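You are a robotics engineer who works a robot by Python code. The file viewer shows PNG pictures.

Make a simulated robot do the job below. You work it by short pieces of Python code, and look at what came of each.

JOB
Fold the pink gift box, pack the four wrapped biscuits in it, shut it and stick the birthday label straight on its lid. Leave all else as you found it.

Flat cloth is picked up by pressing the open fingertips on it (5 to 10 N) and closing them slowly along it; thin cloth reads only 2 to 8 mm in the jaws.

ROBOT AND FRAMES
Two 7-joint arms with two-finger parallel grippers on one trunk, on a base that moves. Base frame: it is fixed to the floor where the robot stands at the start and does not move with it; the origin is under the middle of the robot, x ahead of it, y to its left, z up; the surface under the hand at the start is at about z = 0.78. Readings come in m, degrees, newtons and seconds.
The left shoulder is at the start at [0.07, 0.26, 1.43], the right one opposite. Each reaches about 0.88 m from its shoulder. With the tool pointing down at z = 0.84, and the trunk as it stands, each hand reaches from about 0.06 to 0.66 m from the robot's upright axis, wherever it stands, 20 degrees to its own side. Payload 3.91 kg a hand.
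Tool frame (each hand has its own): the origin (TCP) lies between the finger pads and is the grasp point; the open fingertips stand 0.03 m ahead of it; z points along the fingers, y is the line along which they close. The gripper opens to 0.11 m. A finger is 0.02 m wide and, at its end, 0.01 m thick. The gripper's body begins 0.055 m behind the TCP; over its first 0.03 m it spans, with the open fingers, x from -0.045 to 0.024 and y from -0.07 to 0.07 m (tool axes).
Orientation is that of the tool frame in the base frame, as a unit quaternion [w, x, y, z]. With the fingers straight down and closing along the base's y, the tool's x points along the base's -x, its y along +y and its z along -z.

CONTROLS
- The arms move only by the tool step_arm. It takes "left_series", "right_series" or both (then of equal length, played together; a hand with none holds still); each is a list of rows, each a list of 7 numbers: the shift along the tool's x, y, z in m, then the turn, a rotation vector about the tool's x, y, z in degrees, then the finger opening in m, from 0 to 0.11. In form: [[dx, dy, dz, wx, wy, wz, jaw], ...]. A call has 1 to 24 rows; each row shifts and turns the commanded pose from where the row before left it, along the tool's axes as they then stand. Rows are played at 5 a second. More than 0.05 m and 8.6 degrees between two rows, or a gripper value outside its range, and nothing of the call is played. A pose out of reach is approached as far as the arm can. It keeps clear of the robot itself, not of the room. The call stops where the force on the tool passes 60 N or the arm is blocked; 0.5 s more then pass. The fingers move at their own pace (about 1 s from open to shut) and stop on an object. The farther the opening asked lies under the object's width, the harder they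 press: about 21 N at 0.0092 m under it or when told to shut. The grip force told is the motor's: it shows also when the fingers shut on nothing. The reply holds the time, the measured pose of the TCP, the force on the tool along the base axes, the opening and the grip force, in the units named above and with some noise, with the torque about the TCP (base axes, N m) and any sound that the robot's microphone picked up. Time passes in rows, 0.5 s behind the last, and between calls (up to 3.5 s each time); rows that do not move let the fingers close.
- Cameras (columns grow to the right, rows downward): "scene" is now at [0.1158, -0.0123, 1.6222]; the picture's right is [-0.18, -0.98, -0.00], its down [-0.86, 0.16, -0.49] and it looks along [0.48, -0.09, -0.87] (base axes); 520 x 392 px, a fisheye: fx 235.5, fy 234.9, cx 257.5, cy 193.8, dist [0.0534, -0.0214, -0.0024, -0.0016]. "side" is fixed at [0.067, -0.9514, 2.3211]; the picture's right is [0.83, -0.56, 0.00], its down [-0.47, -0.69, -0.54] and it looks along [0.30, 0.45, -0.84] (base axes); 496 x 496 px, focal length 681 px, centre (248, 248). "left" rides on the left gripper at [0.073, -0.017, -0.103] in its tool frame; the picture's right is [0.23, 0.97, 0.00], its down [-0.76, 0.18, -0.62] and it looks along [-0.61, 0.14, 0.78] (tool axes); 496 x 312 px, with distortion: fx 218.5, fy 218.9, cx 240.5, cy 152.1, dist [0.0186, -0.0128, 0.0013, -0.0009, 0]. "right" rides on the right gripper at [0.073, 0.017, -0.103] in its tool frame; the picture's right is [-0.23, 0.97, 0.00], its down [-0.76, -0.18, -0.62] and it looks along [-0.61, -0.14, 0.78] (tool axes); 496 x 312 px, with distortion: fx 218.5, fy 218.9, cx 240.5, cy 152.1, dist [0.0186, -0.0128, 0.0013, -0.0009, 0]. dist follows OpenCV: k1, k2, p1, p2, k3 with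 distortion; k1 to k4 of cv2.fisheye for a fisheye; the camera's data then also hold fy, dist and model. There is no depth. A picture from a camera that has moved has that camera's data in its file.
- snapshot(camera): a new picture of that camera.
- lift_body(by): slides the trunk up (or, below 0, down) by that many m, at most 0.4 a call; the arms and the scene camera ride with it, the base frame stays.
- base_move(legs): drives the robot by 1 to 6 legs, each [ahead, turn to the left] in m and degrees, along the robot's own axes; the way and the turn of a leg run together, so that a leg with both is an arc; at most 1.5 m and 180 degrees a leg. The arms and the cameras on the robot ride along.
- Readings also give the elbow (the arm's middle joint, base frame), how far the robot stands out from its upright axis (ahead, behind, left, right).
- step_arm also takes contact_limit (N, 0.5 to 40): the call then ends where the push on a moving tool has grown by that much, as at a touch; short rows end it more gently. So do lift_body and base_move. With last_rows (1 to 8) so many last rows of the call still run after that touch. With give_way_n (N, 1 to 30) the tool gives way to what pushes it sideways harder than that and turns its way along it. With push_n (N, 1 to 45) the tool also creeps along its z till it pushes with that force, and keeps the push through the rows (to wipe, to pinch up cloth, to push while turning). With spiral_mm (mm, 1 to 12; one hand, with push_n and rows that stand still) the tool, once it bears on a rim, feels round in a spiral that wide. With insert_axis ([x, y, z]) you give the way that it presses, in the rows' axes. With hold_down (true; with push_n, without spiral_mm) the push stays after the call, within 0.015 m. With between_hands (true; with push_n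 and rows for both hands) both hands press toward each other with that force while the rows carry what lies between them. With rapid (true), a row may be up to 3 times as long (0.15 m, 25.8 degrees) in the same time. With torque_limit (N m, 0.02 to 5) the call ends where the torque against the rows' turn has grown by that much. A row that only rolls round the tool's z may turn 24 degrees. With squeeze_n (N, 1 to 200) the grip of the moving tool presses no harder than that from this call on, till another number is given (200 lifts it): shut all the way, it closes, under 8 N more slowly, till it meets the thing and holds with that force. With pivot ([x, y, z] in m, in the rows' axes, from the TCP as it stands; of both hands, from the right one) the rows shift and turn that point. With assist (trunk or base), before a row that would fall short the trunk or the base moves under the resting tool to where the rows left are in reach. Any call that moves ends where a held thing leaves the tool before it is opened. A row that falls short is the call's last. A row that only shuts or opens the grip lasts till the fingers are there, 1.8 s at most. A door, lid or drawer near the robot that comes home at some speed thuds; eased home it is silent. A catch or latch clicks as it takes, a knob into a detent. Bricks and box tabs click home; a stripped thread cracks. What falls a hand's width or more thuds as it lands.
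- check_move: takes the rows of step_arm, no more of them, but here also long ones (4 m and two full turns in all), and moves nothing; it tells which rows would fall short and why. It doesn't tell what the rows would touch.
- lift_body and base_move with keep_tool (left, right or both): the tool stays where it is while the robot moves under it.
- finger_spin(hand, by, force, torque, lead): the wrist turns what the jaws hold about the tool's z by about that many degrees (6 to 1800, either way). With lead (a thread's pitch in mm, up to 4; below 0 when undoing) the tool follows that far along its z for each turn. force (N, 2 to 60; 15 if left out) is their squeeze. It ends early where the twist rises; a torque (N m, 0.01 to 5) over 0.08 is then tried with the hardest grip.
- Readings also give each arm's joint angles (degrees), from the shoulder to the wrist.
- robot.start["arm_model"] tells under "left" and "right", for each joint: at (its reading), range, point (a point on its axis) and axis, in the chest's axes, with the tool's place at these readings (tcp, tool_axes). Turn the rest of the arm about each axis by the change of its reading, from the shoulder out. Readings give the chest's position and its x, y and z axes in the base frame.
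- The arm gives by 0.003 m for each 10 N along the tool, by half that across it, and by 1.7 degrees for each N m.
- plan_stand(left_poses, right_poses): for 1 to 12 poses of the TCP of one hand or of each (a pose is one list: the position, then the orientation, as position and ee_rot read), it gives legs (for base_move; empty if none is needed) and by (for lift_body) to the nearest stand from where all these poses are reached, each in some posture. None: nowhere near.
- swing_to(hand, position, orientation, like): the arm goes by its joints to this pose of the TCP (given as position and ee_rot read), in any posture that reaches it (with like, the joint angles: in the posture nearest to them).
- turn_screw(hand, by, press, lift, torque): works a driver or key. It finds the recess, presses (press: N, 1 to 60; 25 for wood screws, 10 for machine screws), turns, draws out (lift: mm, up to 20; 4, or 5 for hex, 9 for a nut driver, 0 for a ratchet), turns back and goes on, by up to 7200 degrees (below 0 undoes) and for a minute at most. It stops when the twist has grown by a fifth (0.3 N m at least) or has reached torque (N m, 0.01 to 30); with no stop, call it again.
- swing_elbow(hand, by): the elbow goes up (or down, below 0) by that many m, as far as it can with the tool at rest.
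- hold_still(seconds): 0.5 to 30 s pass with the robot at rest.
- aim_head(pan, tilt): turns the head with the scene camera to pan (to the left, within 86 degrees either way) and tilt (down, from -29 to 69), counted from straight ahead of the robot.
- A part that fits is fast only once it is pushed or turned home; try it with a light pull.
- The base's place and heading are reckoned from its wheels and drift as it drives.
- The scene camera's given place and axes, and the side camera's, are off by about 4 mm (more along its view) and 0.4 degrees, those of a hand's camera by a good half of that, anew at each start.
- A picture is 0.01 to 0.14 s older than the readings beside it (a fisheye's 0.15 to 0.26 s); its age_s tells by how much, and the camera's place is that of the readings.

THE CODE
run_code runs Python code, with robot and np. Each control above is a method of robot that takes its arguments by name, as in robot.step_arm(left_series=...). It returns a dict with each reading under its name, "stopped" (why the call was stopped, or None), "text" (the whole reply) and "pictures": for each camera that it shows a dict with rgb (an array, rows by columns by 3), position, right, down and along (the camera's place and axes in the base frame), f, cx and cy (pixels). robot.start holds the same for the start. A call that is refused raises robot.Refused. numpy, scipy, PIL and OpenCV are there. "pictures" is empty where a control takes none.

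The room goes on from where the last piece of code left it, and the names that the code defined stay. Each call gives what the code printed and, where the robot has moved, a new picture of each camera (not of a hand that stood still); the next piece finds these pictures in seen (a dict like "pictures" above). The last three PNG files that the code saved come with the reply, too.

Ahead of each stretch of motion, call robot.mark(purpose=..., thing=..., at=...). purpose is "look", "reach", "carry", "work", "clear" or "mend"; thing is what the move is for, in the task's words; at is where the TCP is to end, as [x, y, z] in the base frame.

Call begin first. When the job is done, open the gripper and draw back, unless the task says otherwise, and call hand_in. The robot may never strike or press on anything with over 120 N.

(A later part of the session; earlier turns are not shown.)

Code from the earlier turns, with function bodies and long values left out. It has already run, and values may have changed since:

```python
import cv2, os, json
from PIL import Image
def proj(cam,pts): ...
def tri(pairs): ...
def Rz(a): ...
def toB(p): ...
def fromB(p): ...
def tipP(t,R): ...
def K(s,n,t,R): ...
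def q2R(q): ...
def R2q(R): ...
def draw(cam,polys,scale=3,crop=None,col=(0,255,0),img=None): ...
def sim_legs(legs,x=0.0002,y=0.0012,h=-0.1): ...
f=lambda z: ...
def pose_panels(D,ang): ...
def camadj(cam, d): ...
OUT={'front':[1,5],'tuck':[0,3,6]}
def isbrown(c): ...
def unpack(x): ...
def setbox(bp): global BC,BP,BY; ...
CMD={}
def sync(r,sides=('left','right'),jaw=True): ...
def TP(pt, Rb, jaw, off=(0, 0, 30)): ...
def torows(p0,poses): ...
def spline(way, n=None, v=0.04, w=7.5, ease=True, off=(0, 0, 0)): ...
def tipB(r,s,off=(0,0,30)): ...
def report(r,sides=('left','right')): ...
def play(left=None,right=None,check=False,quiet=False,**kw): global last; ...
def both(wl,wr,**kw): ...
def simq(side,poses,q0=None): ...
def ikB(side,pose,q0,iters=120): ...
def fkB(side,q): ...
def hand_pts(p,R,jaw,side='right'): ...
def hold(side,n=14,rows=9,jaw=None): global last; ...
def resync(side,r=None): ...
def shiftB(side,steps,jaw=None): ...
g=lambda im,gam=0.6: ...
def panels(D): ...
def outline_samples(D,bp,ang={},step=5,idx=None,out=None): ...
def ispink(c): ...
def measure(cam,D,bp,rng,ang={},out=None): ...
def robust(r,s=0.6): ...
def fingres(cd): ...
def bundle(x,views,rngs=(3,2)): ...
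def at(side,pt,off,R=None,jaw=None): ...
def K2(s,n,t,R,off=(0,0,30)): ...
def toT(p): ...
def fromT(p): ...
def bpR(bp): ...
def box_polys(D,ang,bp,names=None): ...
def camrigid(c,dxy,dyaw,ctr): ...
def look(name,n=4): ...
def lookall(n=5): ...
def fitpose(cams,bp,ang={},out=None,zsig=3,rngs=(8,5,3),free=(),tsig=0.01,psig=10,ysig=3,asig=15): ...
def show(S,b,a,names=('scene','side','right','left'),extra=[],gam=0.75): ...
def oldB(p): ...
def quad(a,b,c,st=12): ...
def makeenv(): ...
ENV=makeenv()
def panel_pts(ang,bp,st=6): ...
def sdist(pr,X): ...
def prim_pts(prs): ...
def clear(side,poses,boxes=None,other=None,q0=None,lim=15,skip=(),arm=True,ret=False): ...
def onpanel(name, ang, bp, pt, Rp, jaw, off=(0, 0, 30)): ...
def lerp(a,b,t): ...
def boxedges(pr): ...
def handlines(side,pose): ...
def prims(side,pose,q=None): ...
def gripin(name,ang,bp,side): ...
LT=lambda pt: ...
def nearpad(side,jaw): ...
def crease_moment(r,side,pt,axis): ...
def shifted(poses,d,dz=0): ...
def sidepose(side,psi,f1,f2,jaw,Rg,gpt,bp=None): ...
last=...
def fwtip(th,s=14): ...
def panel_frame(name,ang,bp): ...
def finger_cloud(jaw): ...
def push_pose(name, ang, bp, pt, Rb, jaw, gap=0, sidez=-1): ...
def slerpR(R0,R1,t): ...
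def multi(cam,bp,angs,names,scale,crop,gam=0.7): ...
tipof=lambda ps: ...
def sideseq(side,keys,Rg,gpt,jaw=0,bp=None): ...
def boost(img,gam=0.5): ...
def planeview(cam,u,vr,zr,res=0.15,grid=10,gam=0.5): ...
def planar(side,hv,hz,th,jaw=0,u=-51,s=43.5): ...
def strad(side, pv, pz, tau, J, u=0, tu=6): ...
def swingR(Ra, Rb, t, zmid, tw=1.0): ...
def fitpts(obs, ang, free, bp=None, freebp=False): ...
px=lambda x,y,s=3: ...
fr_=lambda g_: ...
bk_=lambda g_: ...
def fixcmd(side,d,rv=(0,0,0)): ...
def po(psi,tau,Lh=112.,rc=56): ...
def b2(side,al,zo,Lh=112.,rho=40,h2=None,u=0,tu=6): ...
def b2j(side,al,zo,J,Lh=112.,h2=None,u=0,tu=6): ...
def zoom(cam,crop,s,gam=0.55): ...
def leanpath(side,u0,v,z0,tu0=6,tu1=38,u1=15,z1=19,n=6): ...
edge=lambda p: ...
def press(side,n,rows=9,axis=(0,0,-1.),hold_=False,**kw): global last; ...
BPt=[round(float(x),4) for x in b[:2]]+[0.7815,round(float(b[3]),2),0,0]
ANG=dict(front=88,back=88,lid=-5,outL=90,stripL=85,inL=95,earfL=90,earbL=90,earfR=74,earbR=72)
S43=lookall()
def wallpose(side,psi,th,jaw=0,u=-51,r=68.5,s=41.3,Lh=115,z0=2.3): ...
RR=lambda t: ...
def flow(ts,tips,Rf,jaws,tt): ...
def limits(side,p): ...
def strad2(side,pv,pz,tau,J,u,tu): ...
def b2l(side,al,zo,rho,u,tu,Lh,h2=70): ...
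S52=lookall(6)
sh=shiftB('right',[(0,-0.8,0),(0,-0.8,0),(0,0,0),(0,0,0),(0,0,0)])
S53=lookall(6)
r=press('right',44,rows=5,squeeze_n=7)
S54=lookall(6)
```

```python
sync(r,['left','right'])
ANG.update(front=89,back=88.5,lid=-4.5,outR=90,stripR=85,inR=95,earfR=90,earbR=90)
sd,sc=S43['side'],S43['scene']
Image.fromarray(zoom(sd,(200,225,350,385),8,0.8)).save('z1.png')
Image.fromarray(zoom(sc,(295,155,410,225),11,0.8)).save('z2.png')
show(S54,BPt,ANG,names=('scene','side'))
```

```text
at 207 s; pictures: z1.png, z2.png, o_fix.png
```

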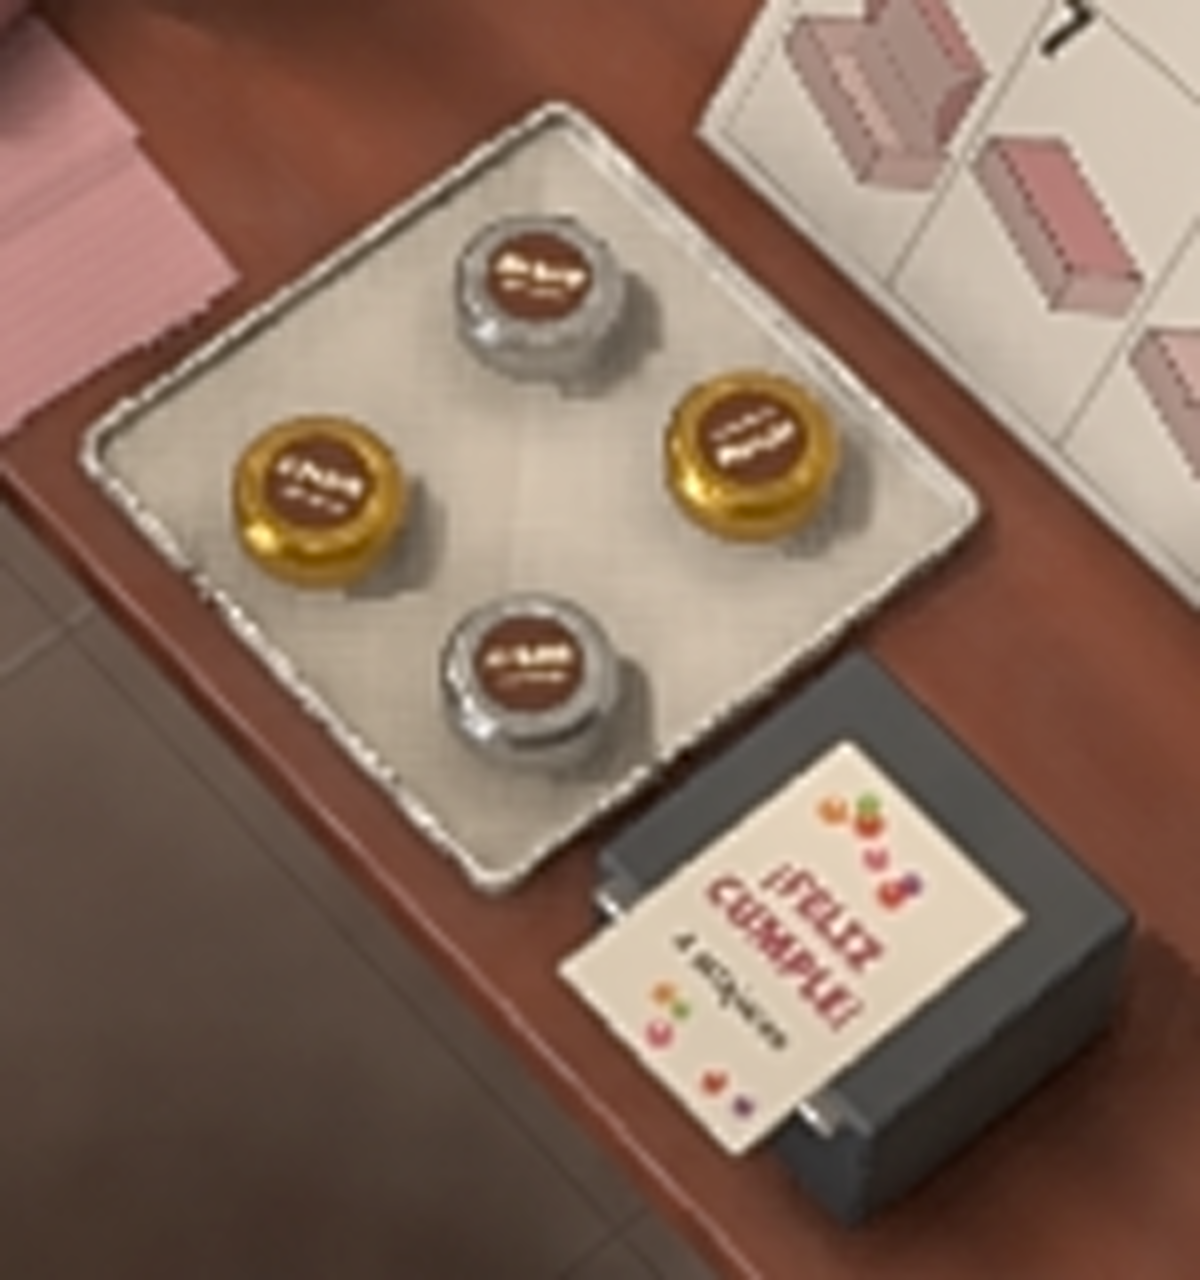

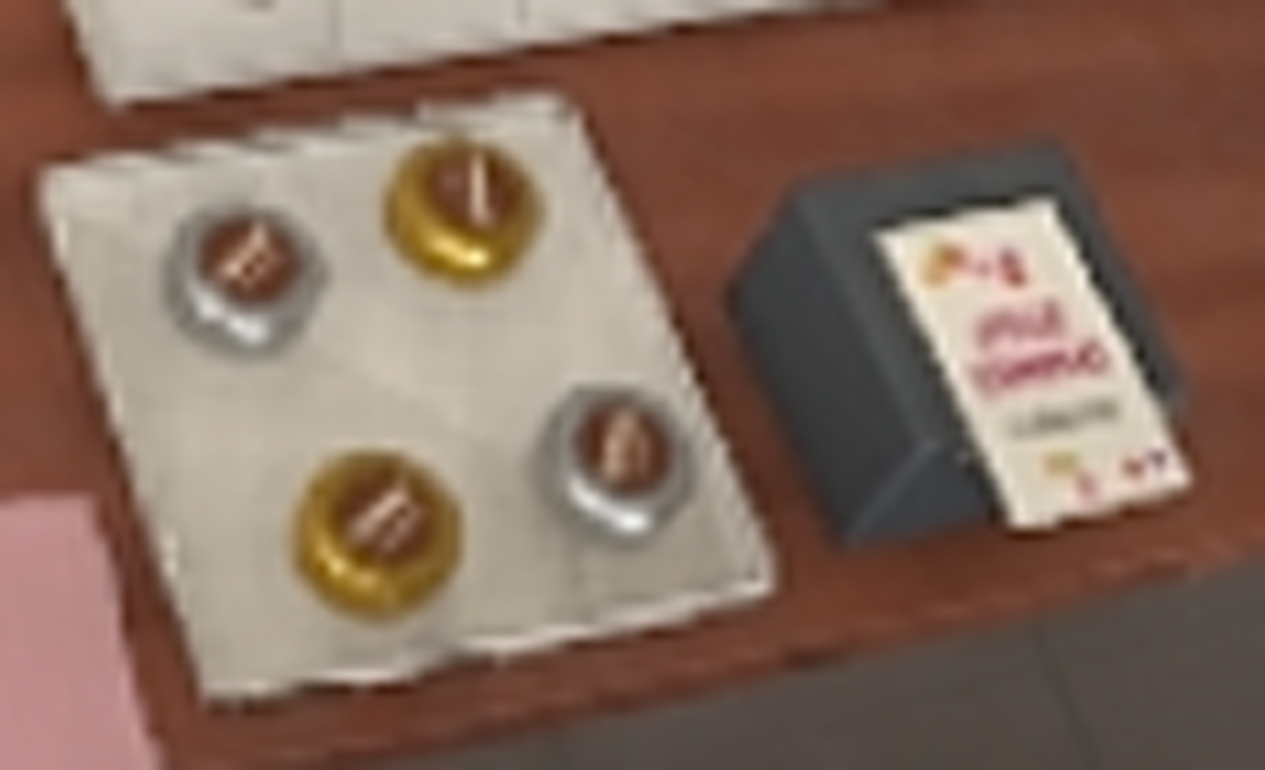

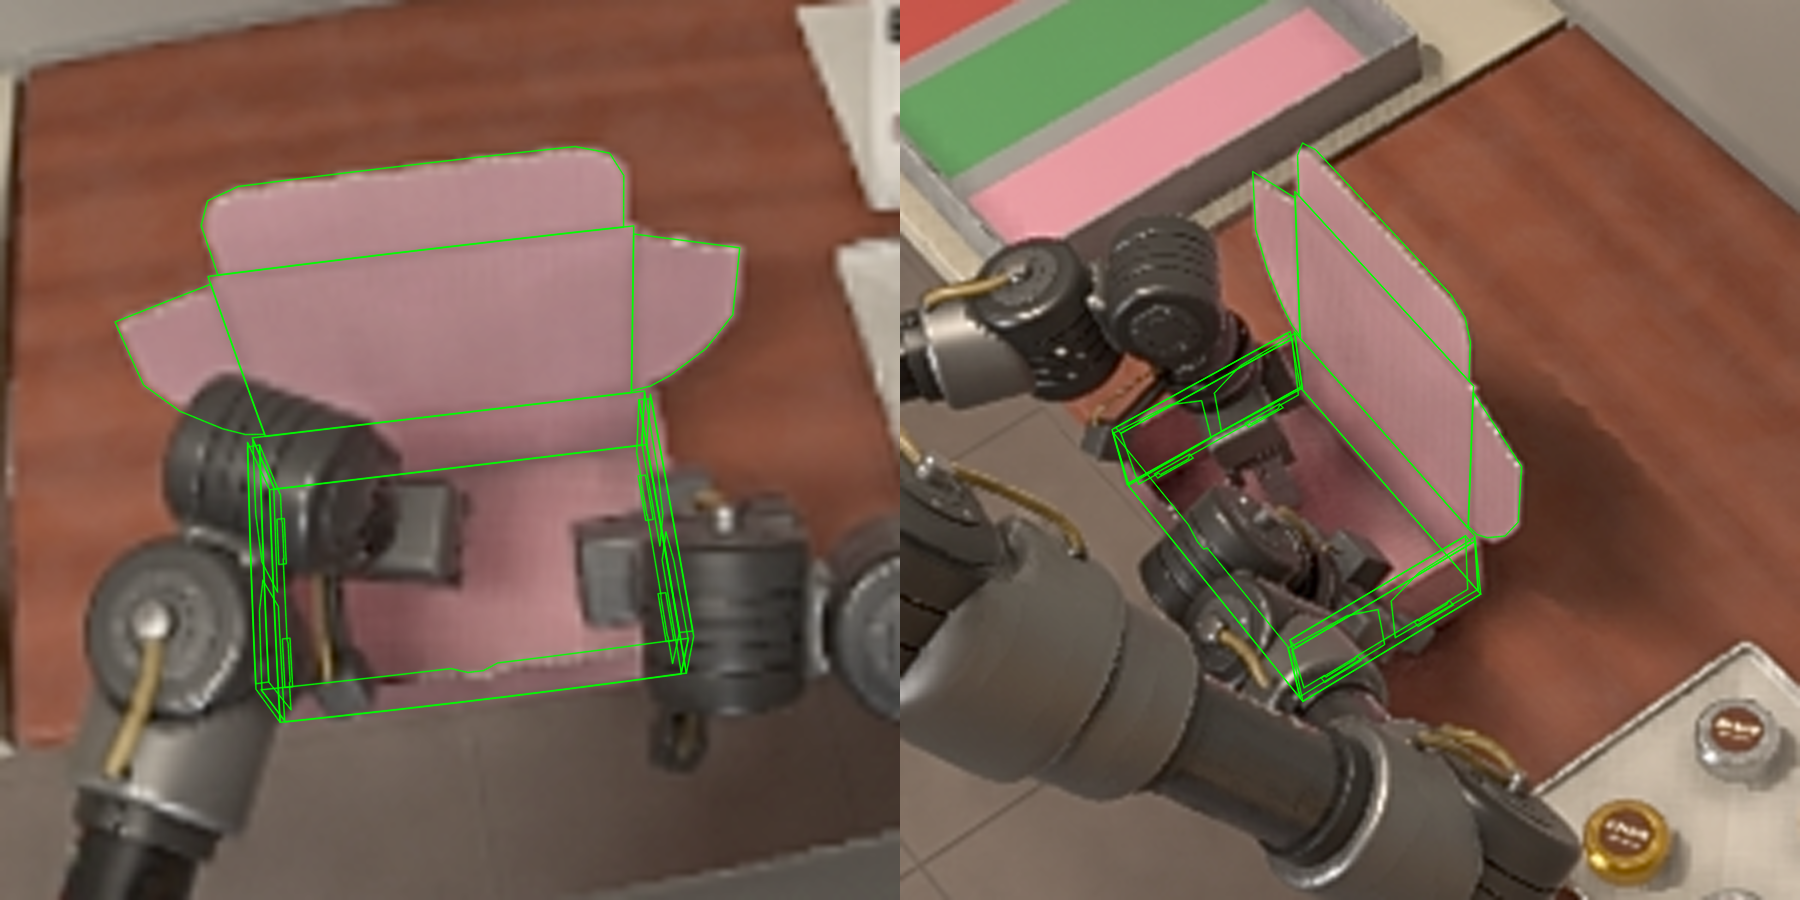

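```python
import time
S55=lookall(6)
show(S55,BPt,ANG)
Image.fromarray(np.concatenate([cv2.resize(g(S55['scene']['rgb'],0.8),None,fx=2,fy=2,interpolation=cv2.INTER_CUBIC),cv2.resize(g(S55['side']['rgb'],0.8),(784,784),interpolation=cv2.INTER_CUBIC)],1)).save('a.png')
for k,v in ENV.items(): print(k,np.round(toB(v).min(0)*1000),np.round(toB(v).max(0)*1000))
```

```text
table [ -82. -870.    0.] [498. 651.   0.]
tray [ -15. -465.   12.] [ 209. -247.   12.]
bisc [   3. -445.   30.] [ 181. -278.   30.]
card [ 226. -713.    0.] [ 401. -285.  257.]
block [  -4. -626.   81.] [ 113. -502.   81.]
grey [-58. 302.  52.] [309. 645.  52.]
wall [ 438. -647.    0.] [493. 552. 600.]
at 207 s; pictures: o_left.png, o_fix.png, a.png
```

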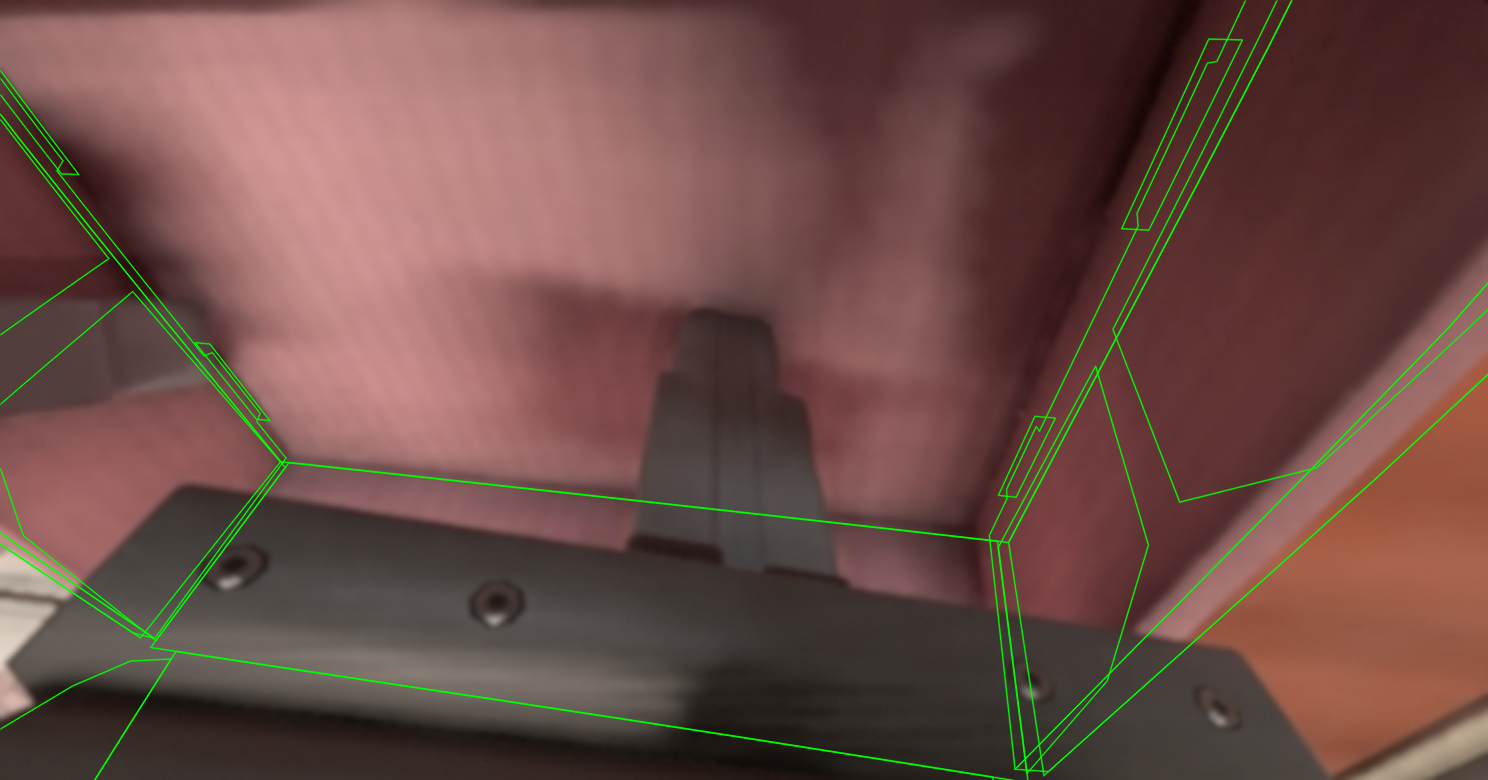

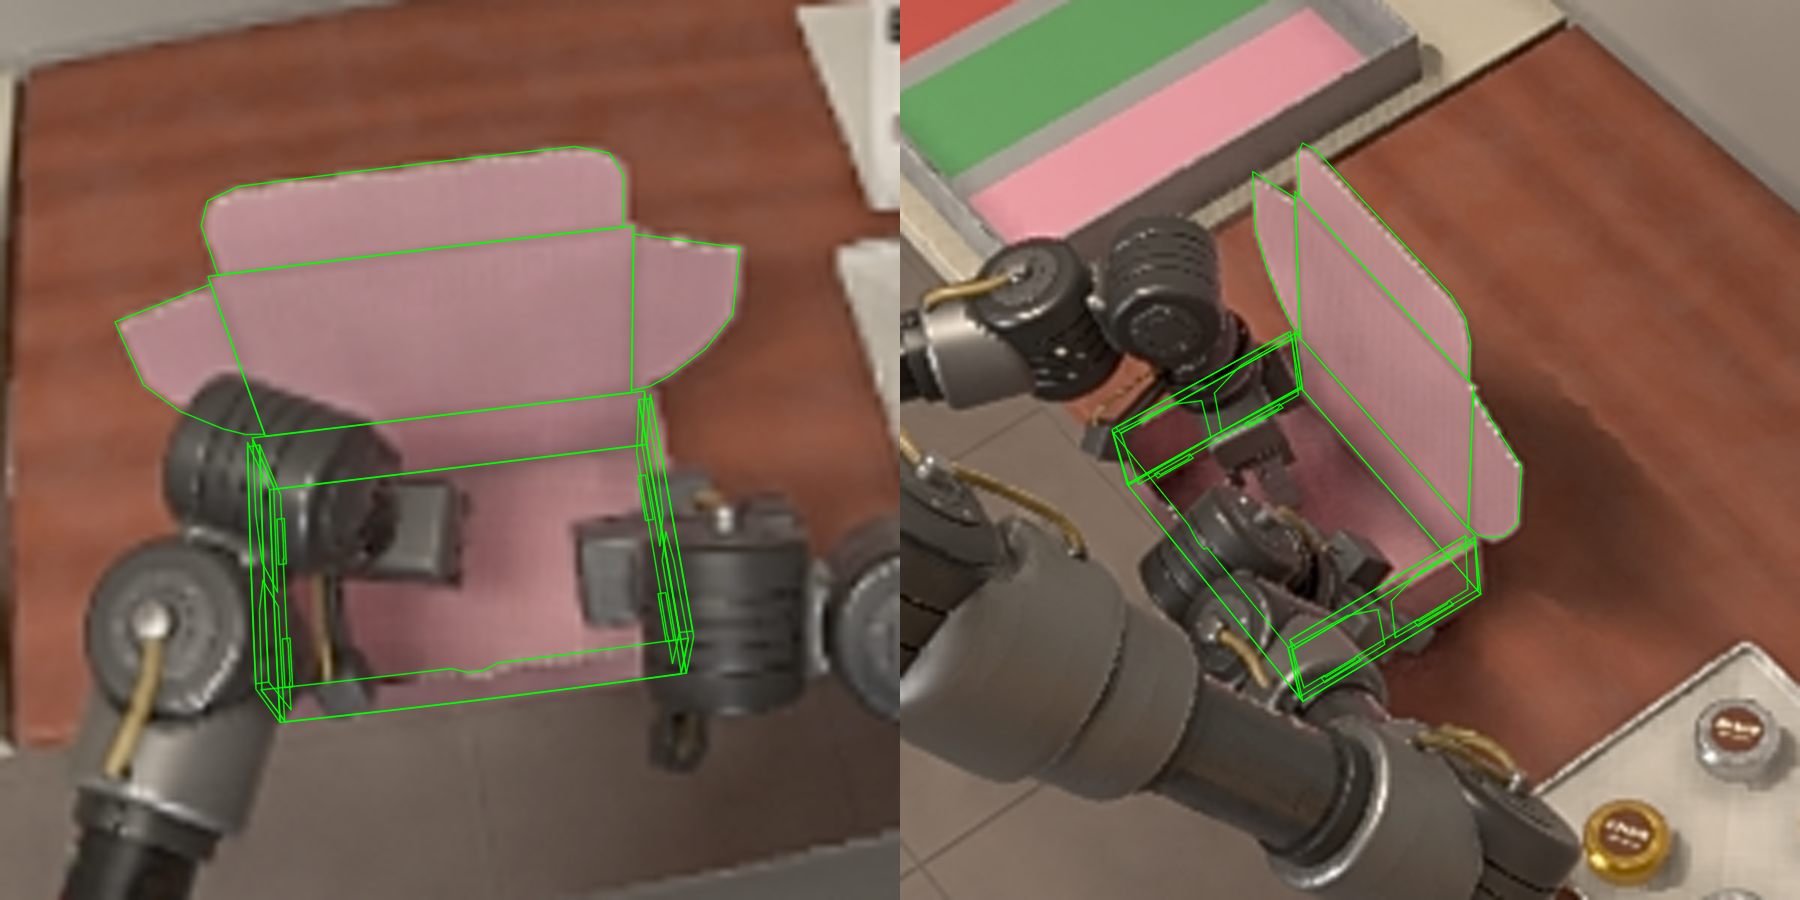

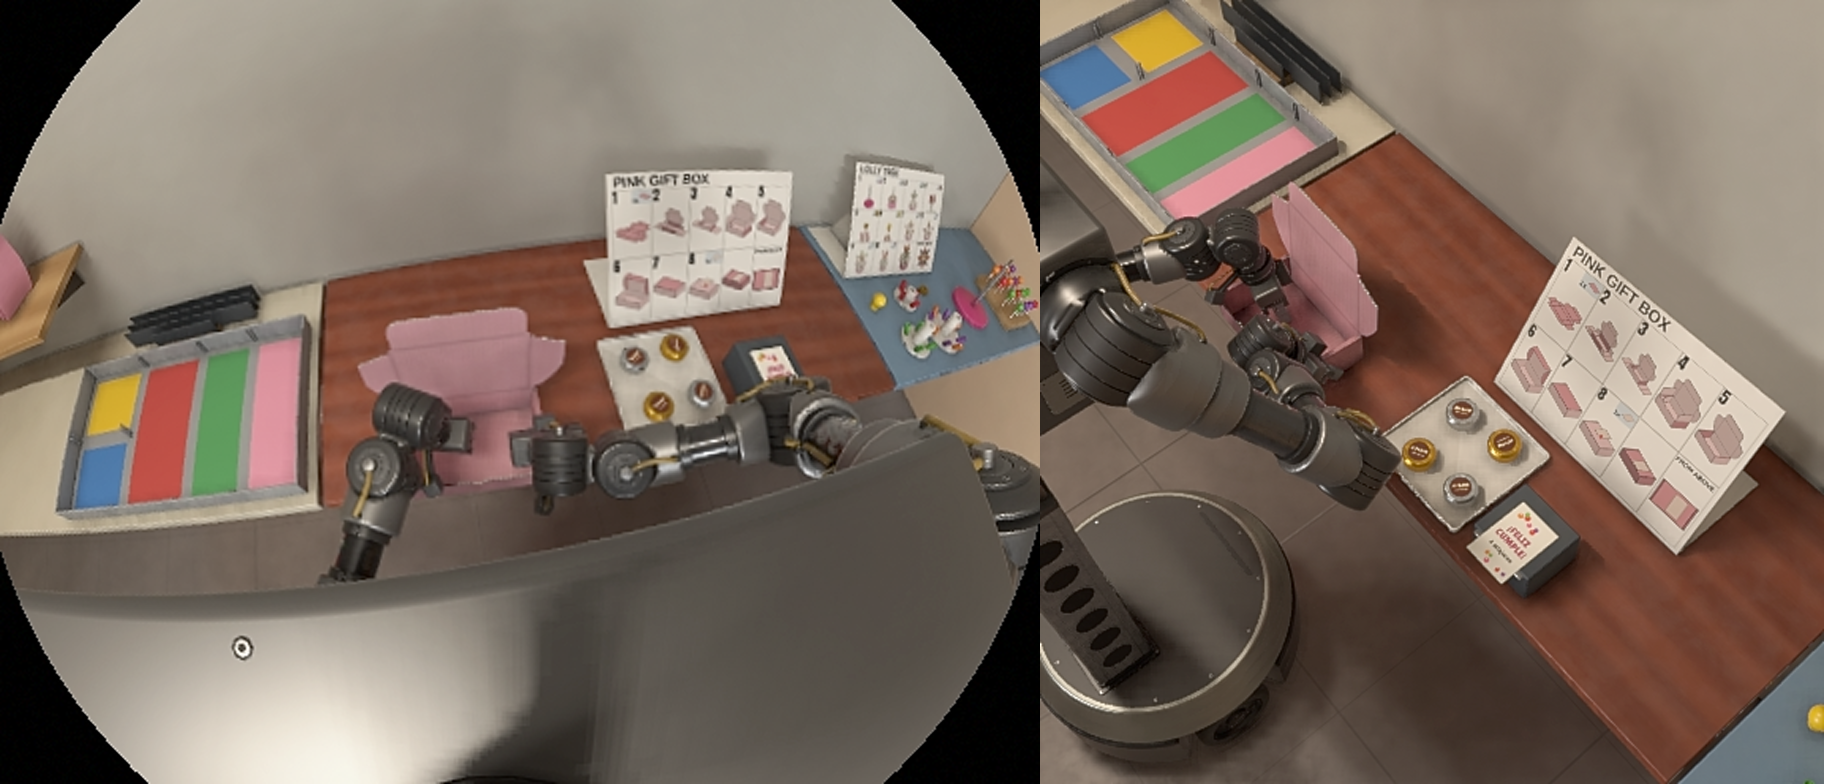

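```python
Sd,Sc=S43['side'],S43['scene']
ps=lambda a:px(*a,8)+[200,225]; pc=lambda a:px(*a,11)+[295,155]
BIS={}
for n,a,b in [('gFL',(320,478),(385,515)),('sBL',(540,275),(250,255)),('gBR',(757,435),(472,190)),('sFR',(528,662),(622,445))]:
    x,e=tri([(Sd,ps(a)),(Sc,pc(b))]); BIS[n]=x; print(n,np.round(x,4),np.round(toB(x)*1000,1),np.round(np.array(e)*1000,1))
LAB={}
for n,a,b in [('nl',(558,970),(1012,528)),('nr',(737,1155),(1190,487)),('fr',(1027,917),(1052,198)),('fl',(848,740),(875,235))]:
    x,e=tri([(Sd,ps(a)),(Sc,pc(b))]); LAB[n]=x; print(n,np.round(x,4),np.round(toB(x)*1000,1),np.round(np.array(e)*1000,1))
print(last['text'])
Image.fromarray(np.concatenate([zoom(S55['side'],(210,225,350,385),6,0.8),zoom(S55['scene'],(295,155,415,235),12,0.8)],1)).save('a.png')
```

```text
gFL [ 0.5322 -0.2184  0.8073] [  32.3 -334.5   27.3] [0.2 0.2]
sBL [ 0.6344 -0.1947  0.807 ] [ 135.6 -316.1   27. ] [0.4 0.4]
gBR [ 0.6571 -0.2828  0.8059] [ 153.7 -405.2   25.9] [0.2 0.2]
sFR [ 0.5502 -0.309   0.8066] [  45.7 -426.    26.6] [0.4 0.4]
nl [ 0.485  -0.4165  0.8518] [ -25.  -530.    71.8] [0.2 0.2]
nr [ 0.4933 -0.493   0.8528] [ -20.6 -606.8   72.8] [0.5 0.5]
fr [ 0.6076 -0.4809  0.8556] [  94.1 -600.5   75.6] [0.4 0.4]
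fl [ 0.5991 -0.4042  0.8527] [  89.6 -523.5   72.7] [0.2 0.2]
t: 207.2
left_position: [0.4863, 0.1517, 0.8145]
left_ee_rot: [0.102, 0.098, 0.988, -0.069]
left_wrist_force: [0.0, -0.7, 2.4]
left_mean force: [2.7, 4.0, 20.23]
left_ft_torque: [0.01, 0.03, 0.0]
left_finger_gap: 0.0
left_finger_force: 15.1
left_joint angles: [3.0, -6.8, -24.0, 96.1, -8.3, -88.4, 14.7]
left_elbow: [0.1598, 0.2894, 0.9632]
right_position: [0.4896, 0.0007, 0.8134]
right_ee_rot: [0.298, -0.032, 0.954, 0.006]
right_wrist_force: [0.2, -1.3, 3.3]
right_mean force: [3.79, -4.52, 38.94]
right_ft_torque: [-0.04, 0.37, -0.17]
right_finger_gap: 0.0095
right_finger_force: 5.1
right_joint angles: [35.0, 27.3, -96.0, 106.6, 13.8, -80.8, 83.6]
right_elbow: [0.3789, -0.3045, 1.0514]
right joints allow a turn about the tool's z of: [190.0, -360.0]
trunk travel left (down, up): [-0.85, 0.09]
robot x, y, heading: [0.0603, 0.0711, 6.2]
stands out: [0.465, 0.284, 0.323, 0.471]
chest position: [0.0631, 0.0718, 1.3384]
chest axes: [[0.9944, 0.1061, 0.0002], [-0.1061, 0.9944, 0.0002], [-0.0002, -0.0003, 1.0]]
head pan, tilt: [-10.4, 60.6]
heard: click, click
stops so far: 1, the hardest at 81 N
stopped in row 5 (right hand): the force on the tool passed its limit at 81 N (the readings are from after the stop); the commanded pose is now the measured one
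at 207 s; pictures: none, as the robot has not moved
```

```python
A1=zoom(S55['side'],(210,225,350,385),6,0.8);A2=zoom(S55['scene'],(295,155,415,235),12,0.8)
print(A1.shape,A2.shape)
Image.fromarray(A1).save('a1.png');Image.fromarray(A2).save('a2.png')
```

```text
(960, 840, 3) (960, 1440, 3)
at 207 s; pictures: a1.png, a2.png
```

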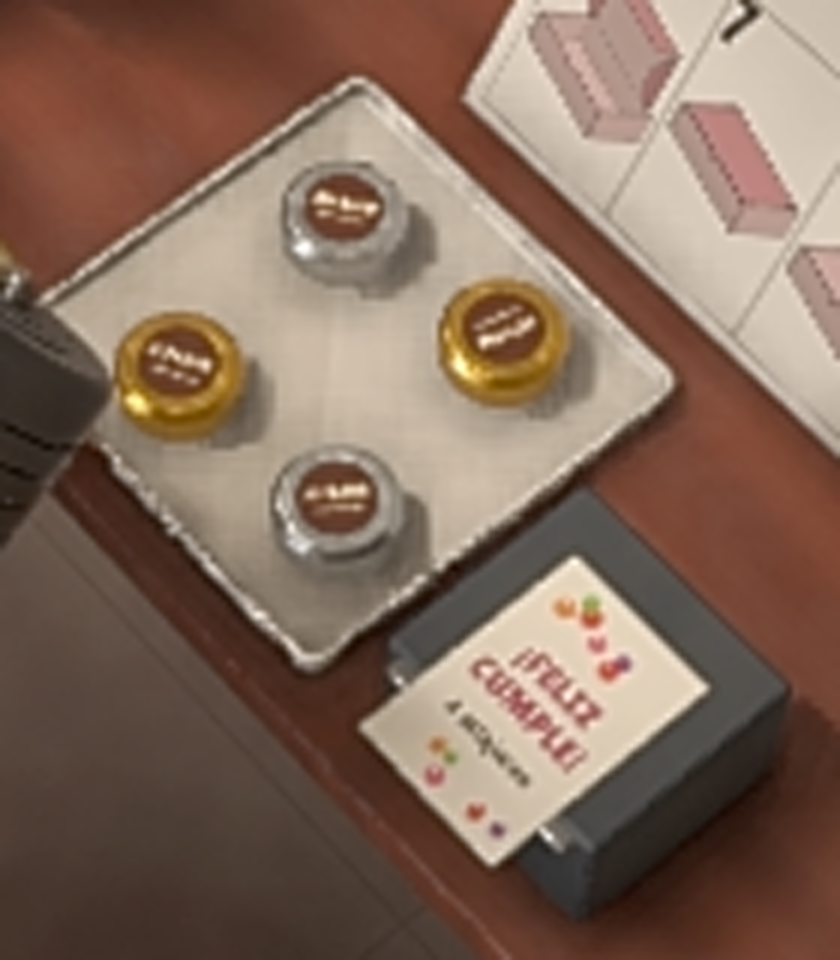

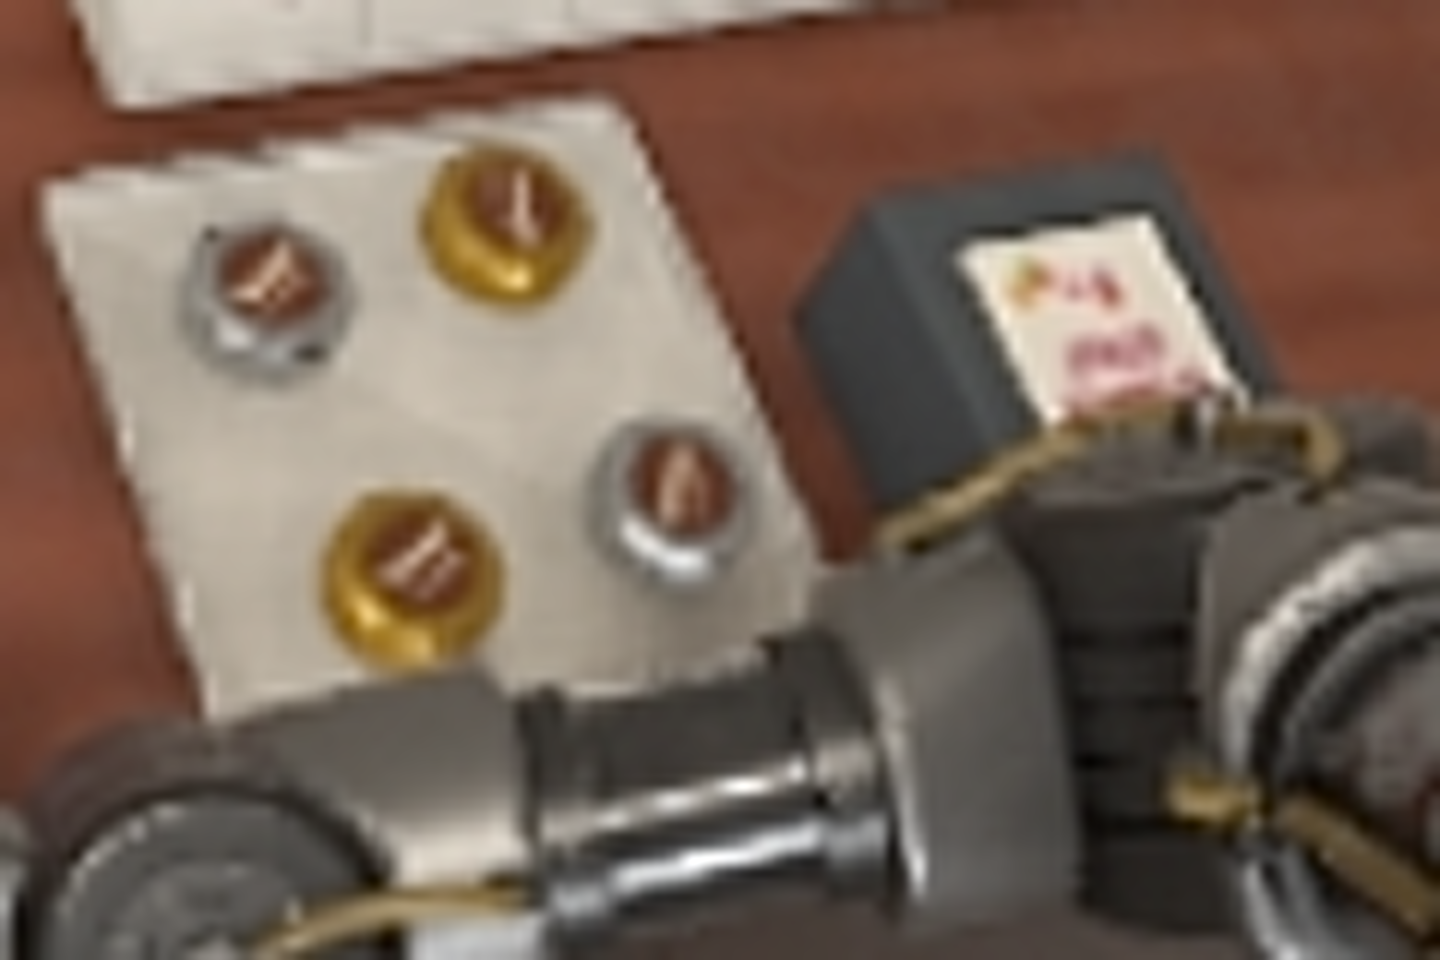

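```python
c0=np.array([BPt[0],BPt[1],0]); dT=Rz(6.3)@np.array([0.052,0,0]); dY=6.3-BPt[3]
def rigid(ps,t):
    Rr=Rz(dY*t); return (Rr@(ps[0]-c0)+c0+dT*t,Rr@ps[1],ps[2])
tt=[0.05,0.18,0.38,0.62,0.82,0.95,1.0]
pl=[rigid(CMD['left'],t) for t in tt]; pr=[rigid(CMD['right'],t) for t in tt]
print(CMD['left'][2],CMD['right'][2]); limits('left',pl);limits('right',pr)
play(pl,pr,check=True)
robot.mark(purpose='carry',thing='pink gift box',at=[float(a) for a in pr[-1][0]])
r=play(pl,pr)
BPg=[BPt[0]+dT[0],BPt[1]+dT[1],BPt[2],6.3,0,0]
S56=lookall(5); show(S56,BPg,ANG)
```

```text
0.0 0.0
left 7 rows, max step 0.012 m 0.8 deg
right 7 rows, max step 0.014 m 0.8 deg
7 rows: every row is in reach
t 209.0 stopped: None
  left tip [60.8 36.8  6.4] err [-0.   0.7  1. ] [ 0.1  0.1 -0.1] F [0.5 0.7 3. ] T [0.01 0.03 0.02] gap 0.0 14.4 q [ 10  -9 -21  87  -7 -86  15]
  right tip [  77.4 -107.4   10.3] err [0.6 1.8 1.5] [-0.2 -0.3  0.3] F [-2.6 -0.4  5.7] T [0.03 0.21 0.1 ] gap 0.0094 6.0 q [ 29  26 -76 100   0 -73  76]
  > left joints allow a turn about the tool's z of: [340.0, 0.0]
  > right joints allow a turn about the tool's z of: [180.0, -360.0]
  > stops so far: 1, the hardest at 81 N
at 209 s; pictures: scene, right, left, side, o_right.png, o_left.png, o_fix.png
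```

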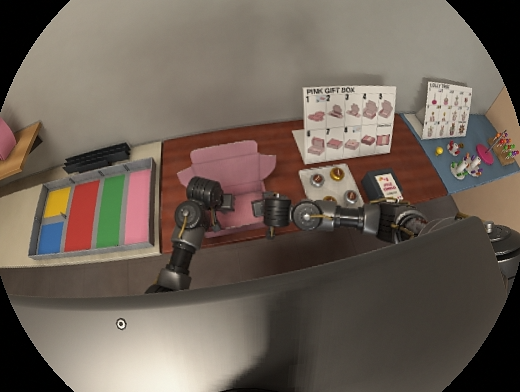

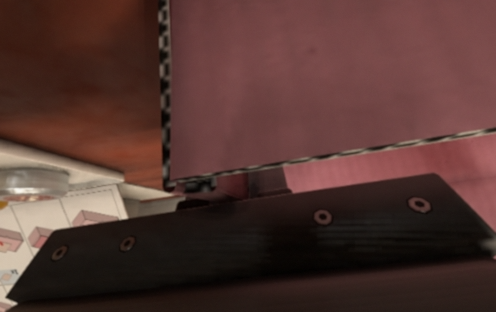

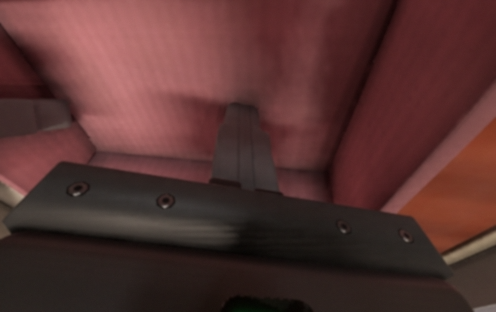

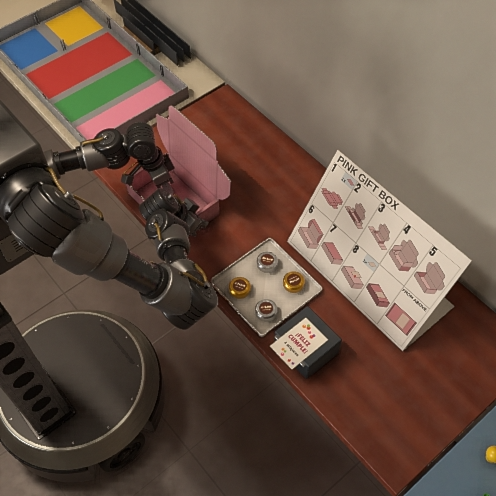

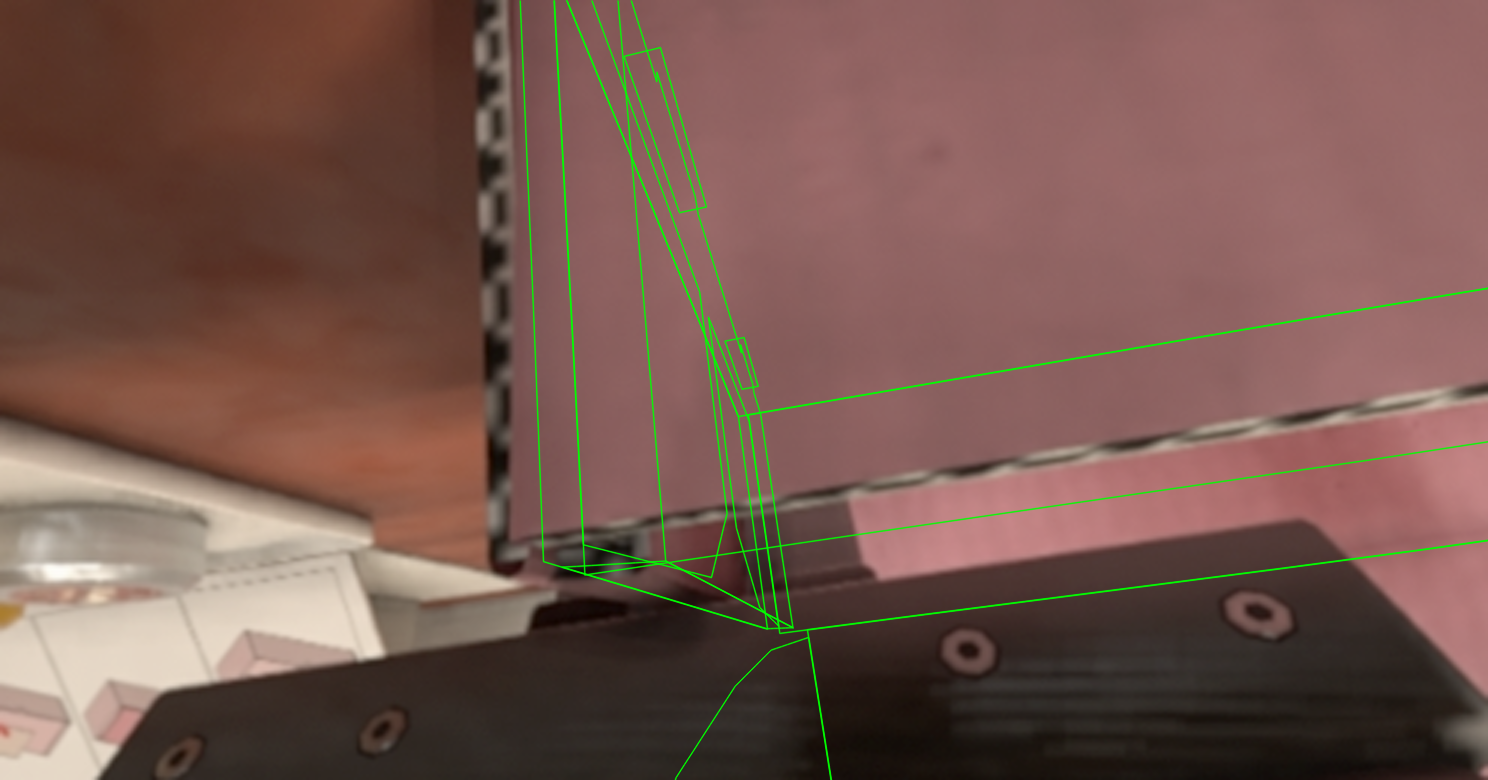

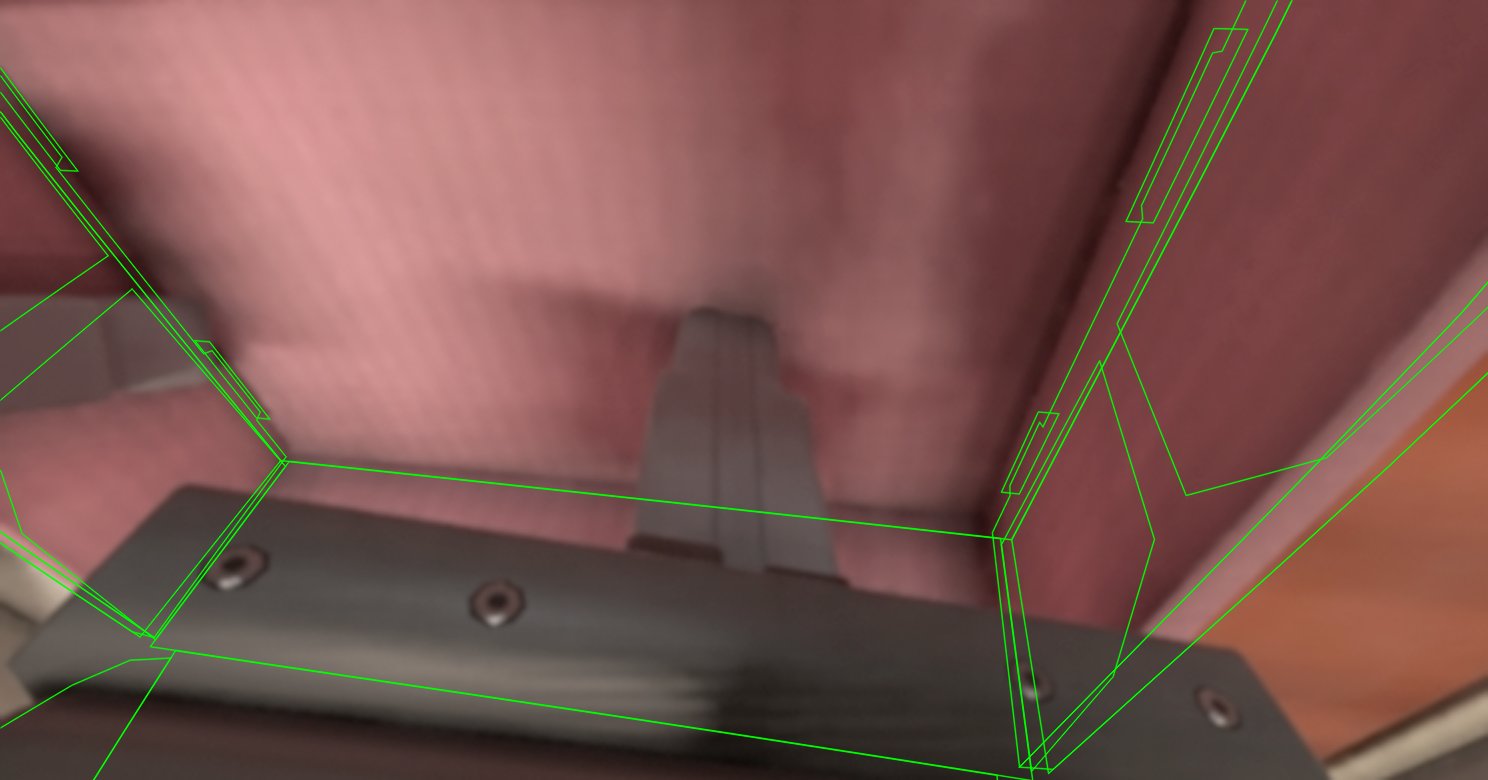

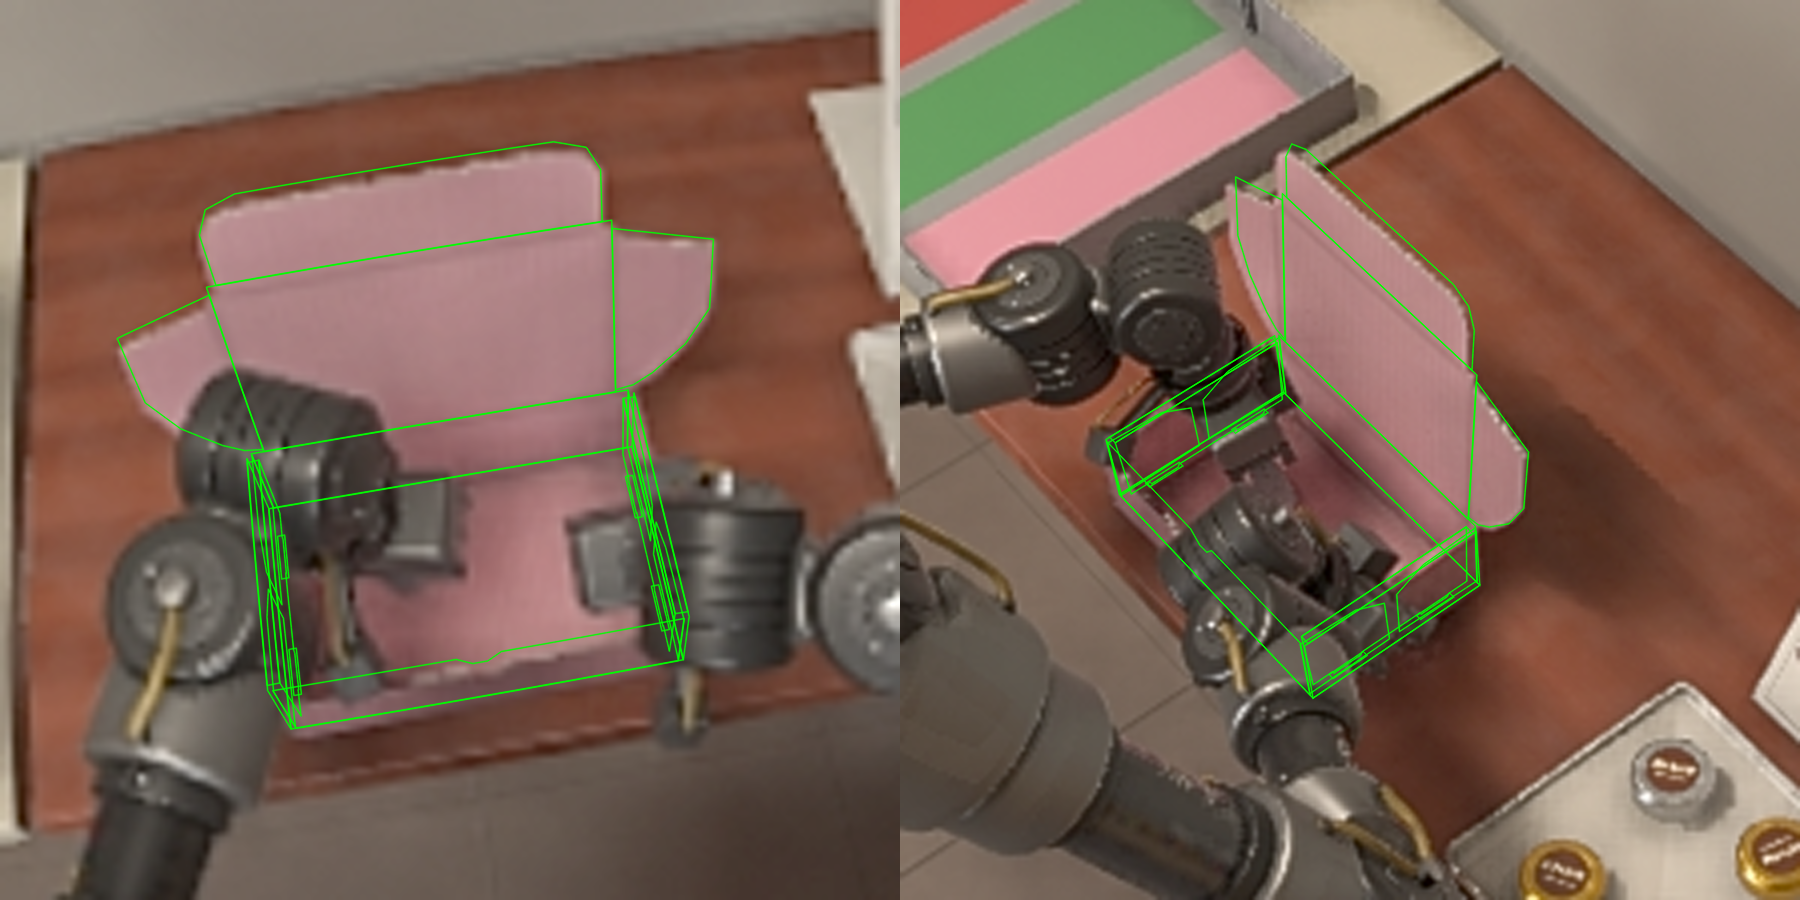

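```python
b,a=fitpose([S56['scene'],S56['side']],BPg,ANG,out=OUT,free=['lid'],zsig=0.5)
BPt=list(b); ANG['lid']=a['lid']; setbox(BPt); report(last)
for k,v in BIS.items(): print(k,np.round(toB(v)*1000,1))
for k,v in LAB.items(): print(k,np.round(toB(v)*1000,1))
def topB(cam,z,ur,vr,res=0.4,grid=20,gam=0.8):
    uu=np.arange(ur[1],ur[0],-res); vv=np.arange(vr[1],vr[0],-res); U,V=np.meshgrid(uu,vv,indexing='ij')
    uv=proj(cam,fromB(np.c_[U.ravel(),V.ravel(),np.full(U.size,z)]/1000)).reshape(*U.shape,2).astype(np.float32)
    im=cv2.remap(np.ascontiguousarray(g(cam['rgb'],gam)),uv[...,0],uv[...,1],cv2.INTER_CUBIC)
    for u in np.arange(np.ceil(ur[0]/grid)*grid,ur[1],grid):
        i=int(round((ur[1]-u)/res)); i=min(i,im.shape[0]-1); im[i,::7]=(0,255,0); cv2.putText(im,'%d'%u,(2,i-2),0,0.4,(255,255,0),1)
    for v in np.arange(np.ceil(vr[0]/grid)*grid,vr[1],grid):
        i=int(round((vr[1]-v)/res)); i=min(i,im.shape[1]-1); im[::7,i]=(0,255,0); cv2.putText(im,'%d'%v,(i+2,12),0,0.4,(255,255,0),1)
    return im
Image.fromarray(topB(S56['side'],12,(-120,200),(-640,-220),0.3)).save('t1.png')
Image.fromarray(topB(S43['scene'],12,(-120,200),(-640,-220),0.3)).save('t2.png')
```

```text
fit [ 5.2810e-01  1.1680e-01  7.8150e-01  7.5709e+00  0.0000e+00 -1.0000e-04] {'lid': -4.9} [93, 79] rms 0.44 sd [0.5 0.4 0.4 0.2 0.  0.  0.2]
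t 209.0 stopped: None
  left tip [18.2 35.   6.4] err [0.  0.7 1. ] [ 0.1  0.1 -0.1] F [0.6 0.6 3. ] T [0.01 0.03 0.02] gap 0.0 14.4 q [ 10  -9 -21  87  -7 -86  15]
  right tip [  23.  -110.    10.3] err [0.7 1.7 1.5] [-0.2 -0.3  0.3] F [-2.6 -0.2  5.7] T [0.05 0.21 0.1 ] gap 0.0094 6.0 q [ 29  26 -76 100   0 -73  76]
  > left joints allow a turn about the tool's z of: [340.0, 0.0]
  > right joints allow a turn about the tool's z of: [180.0, -360.0]
  > stops so far: 1, the hardest at 81 N
gFL [ -40.1 -332.8   27.3]
sBL [  64.3 -322.8   27. ]
gBR [  75.2 -413.1   25.9]
sFR [ -34.2 -425.    26.6]
nl [-113.  -523.    71.8]
nr [-114.9 -599.9   72.8]
fr [   0.  -602.9   75.6]
fl [   1.7 -525.7   72.7]
at 209 s; pictures: t1.png, t2.png
```

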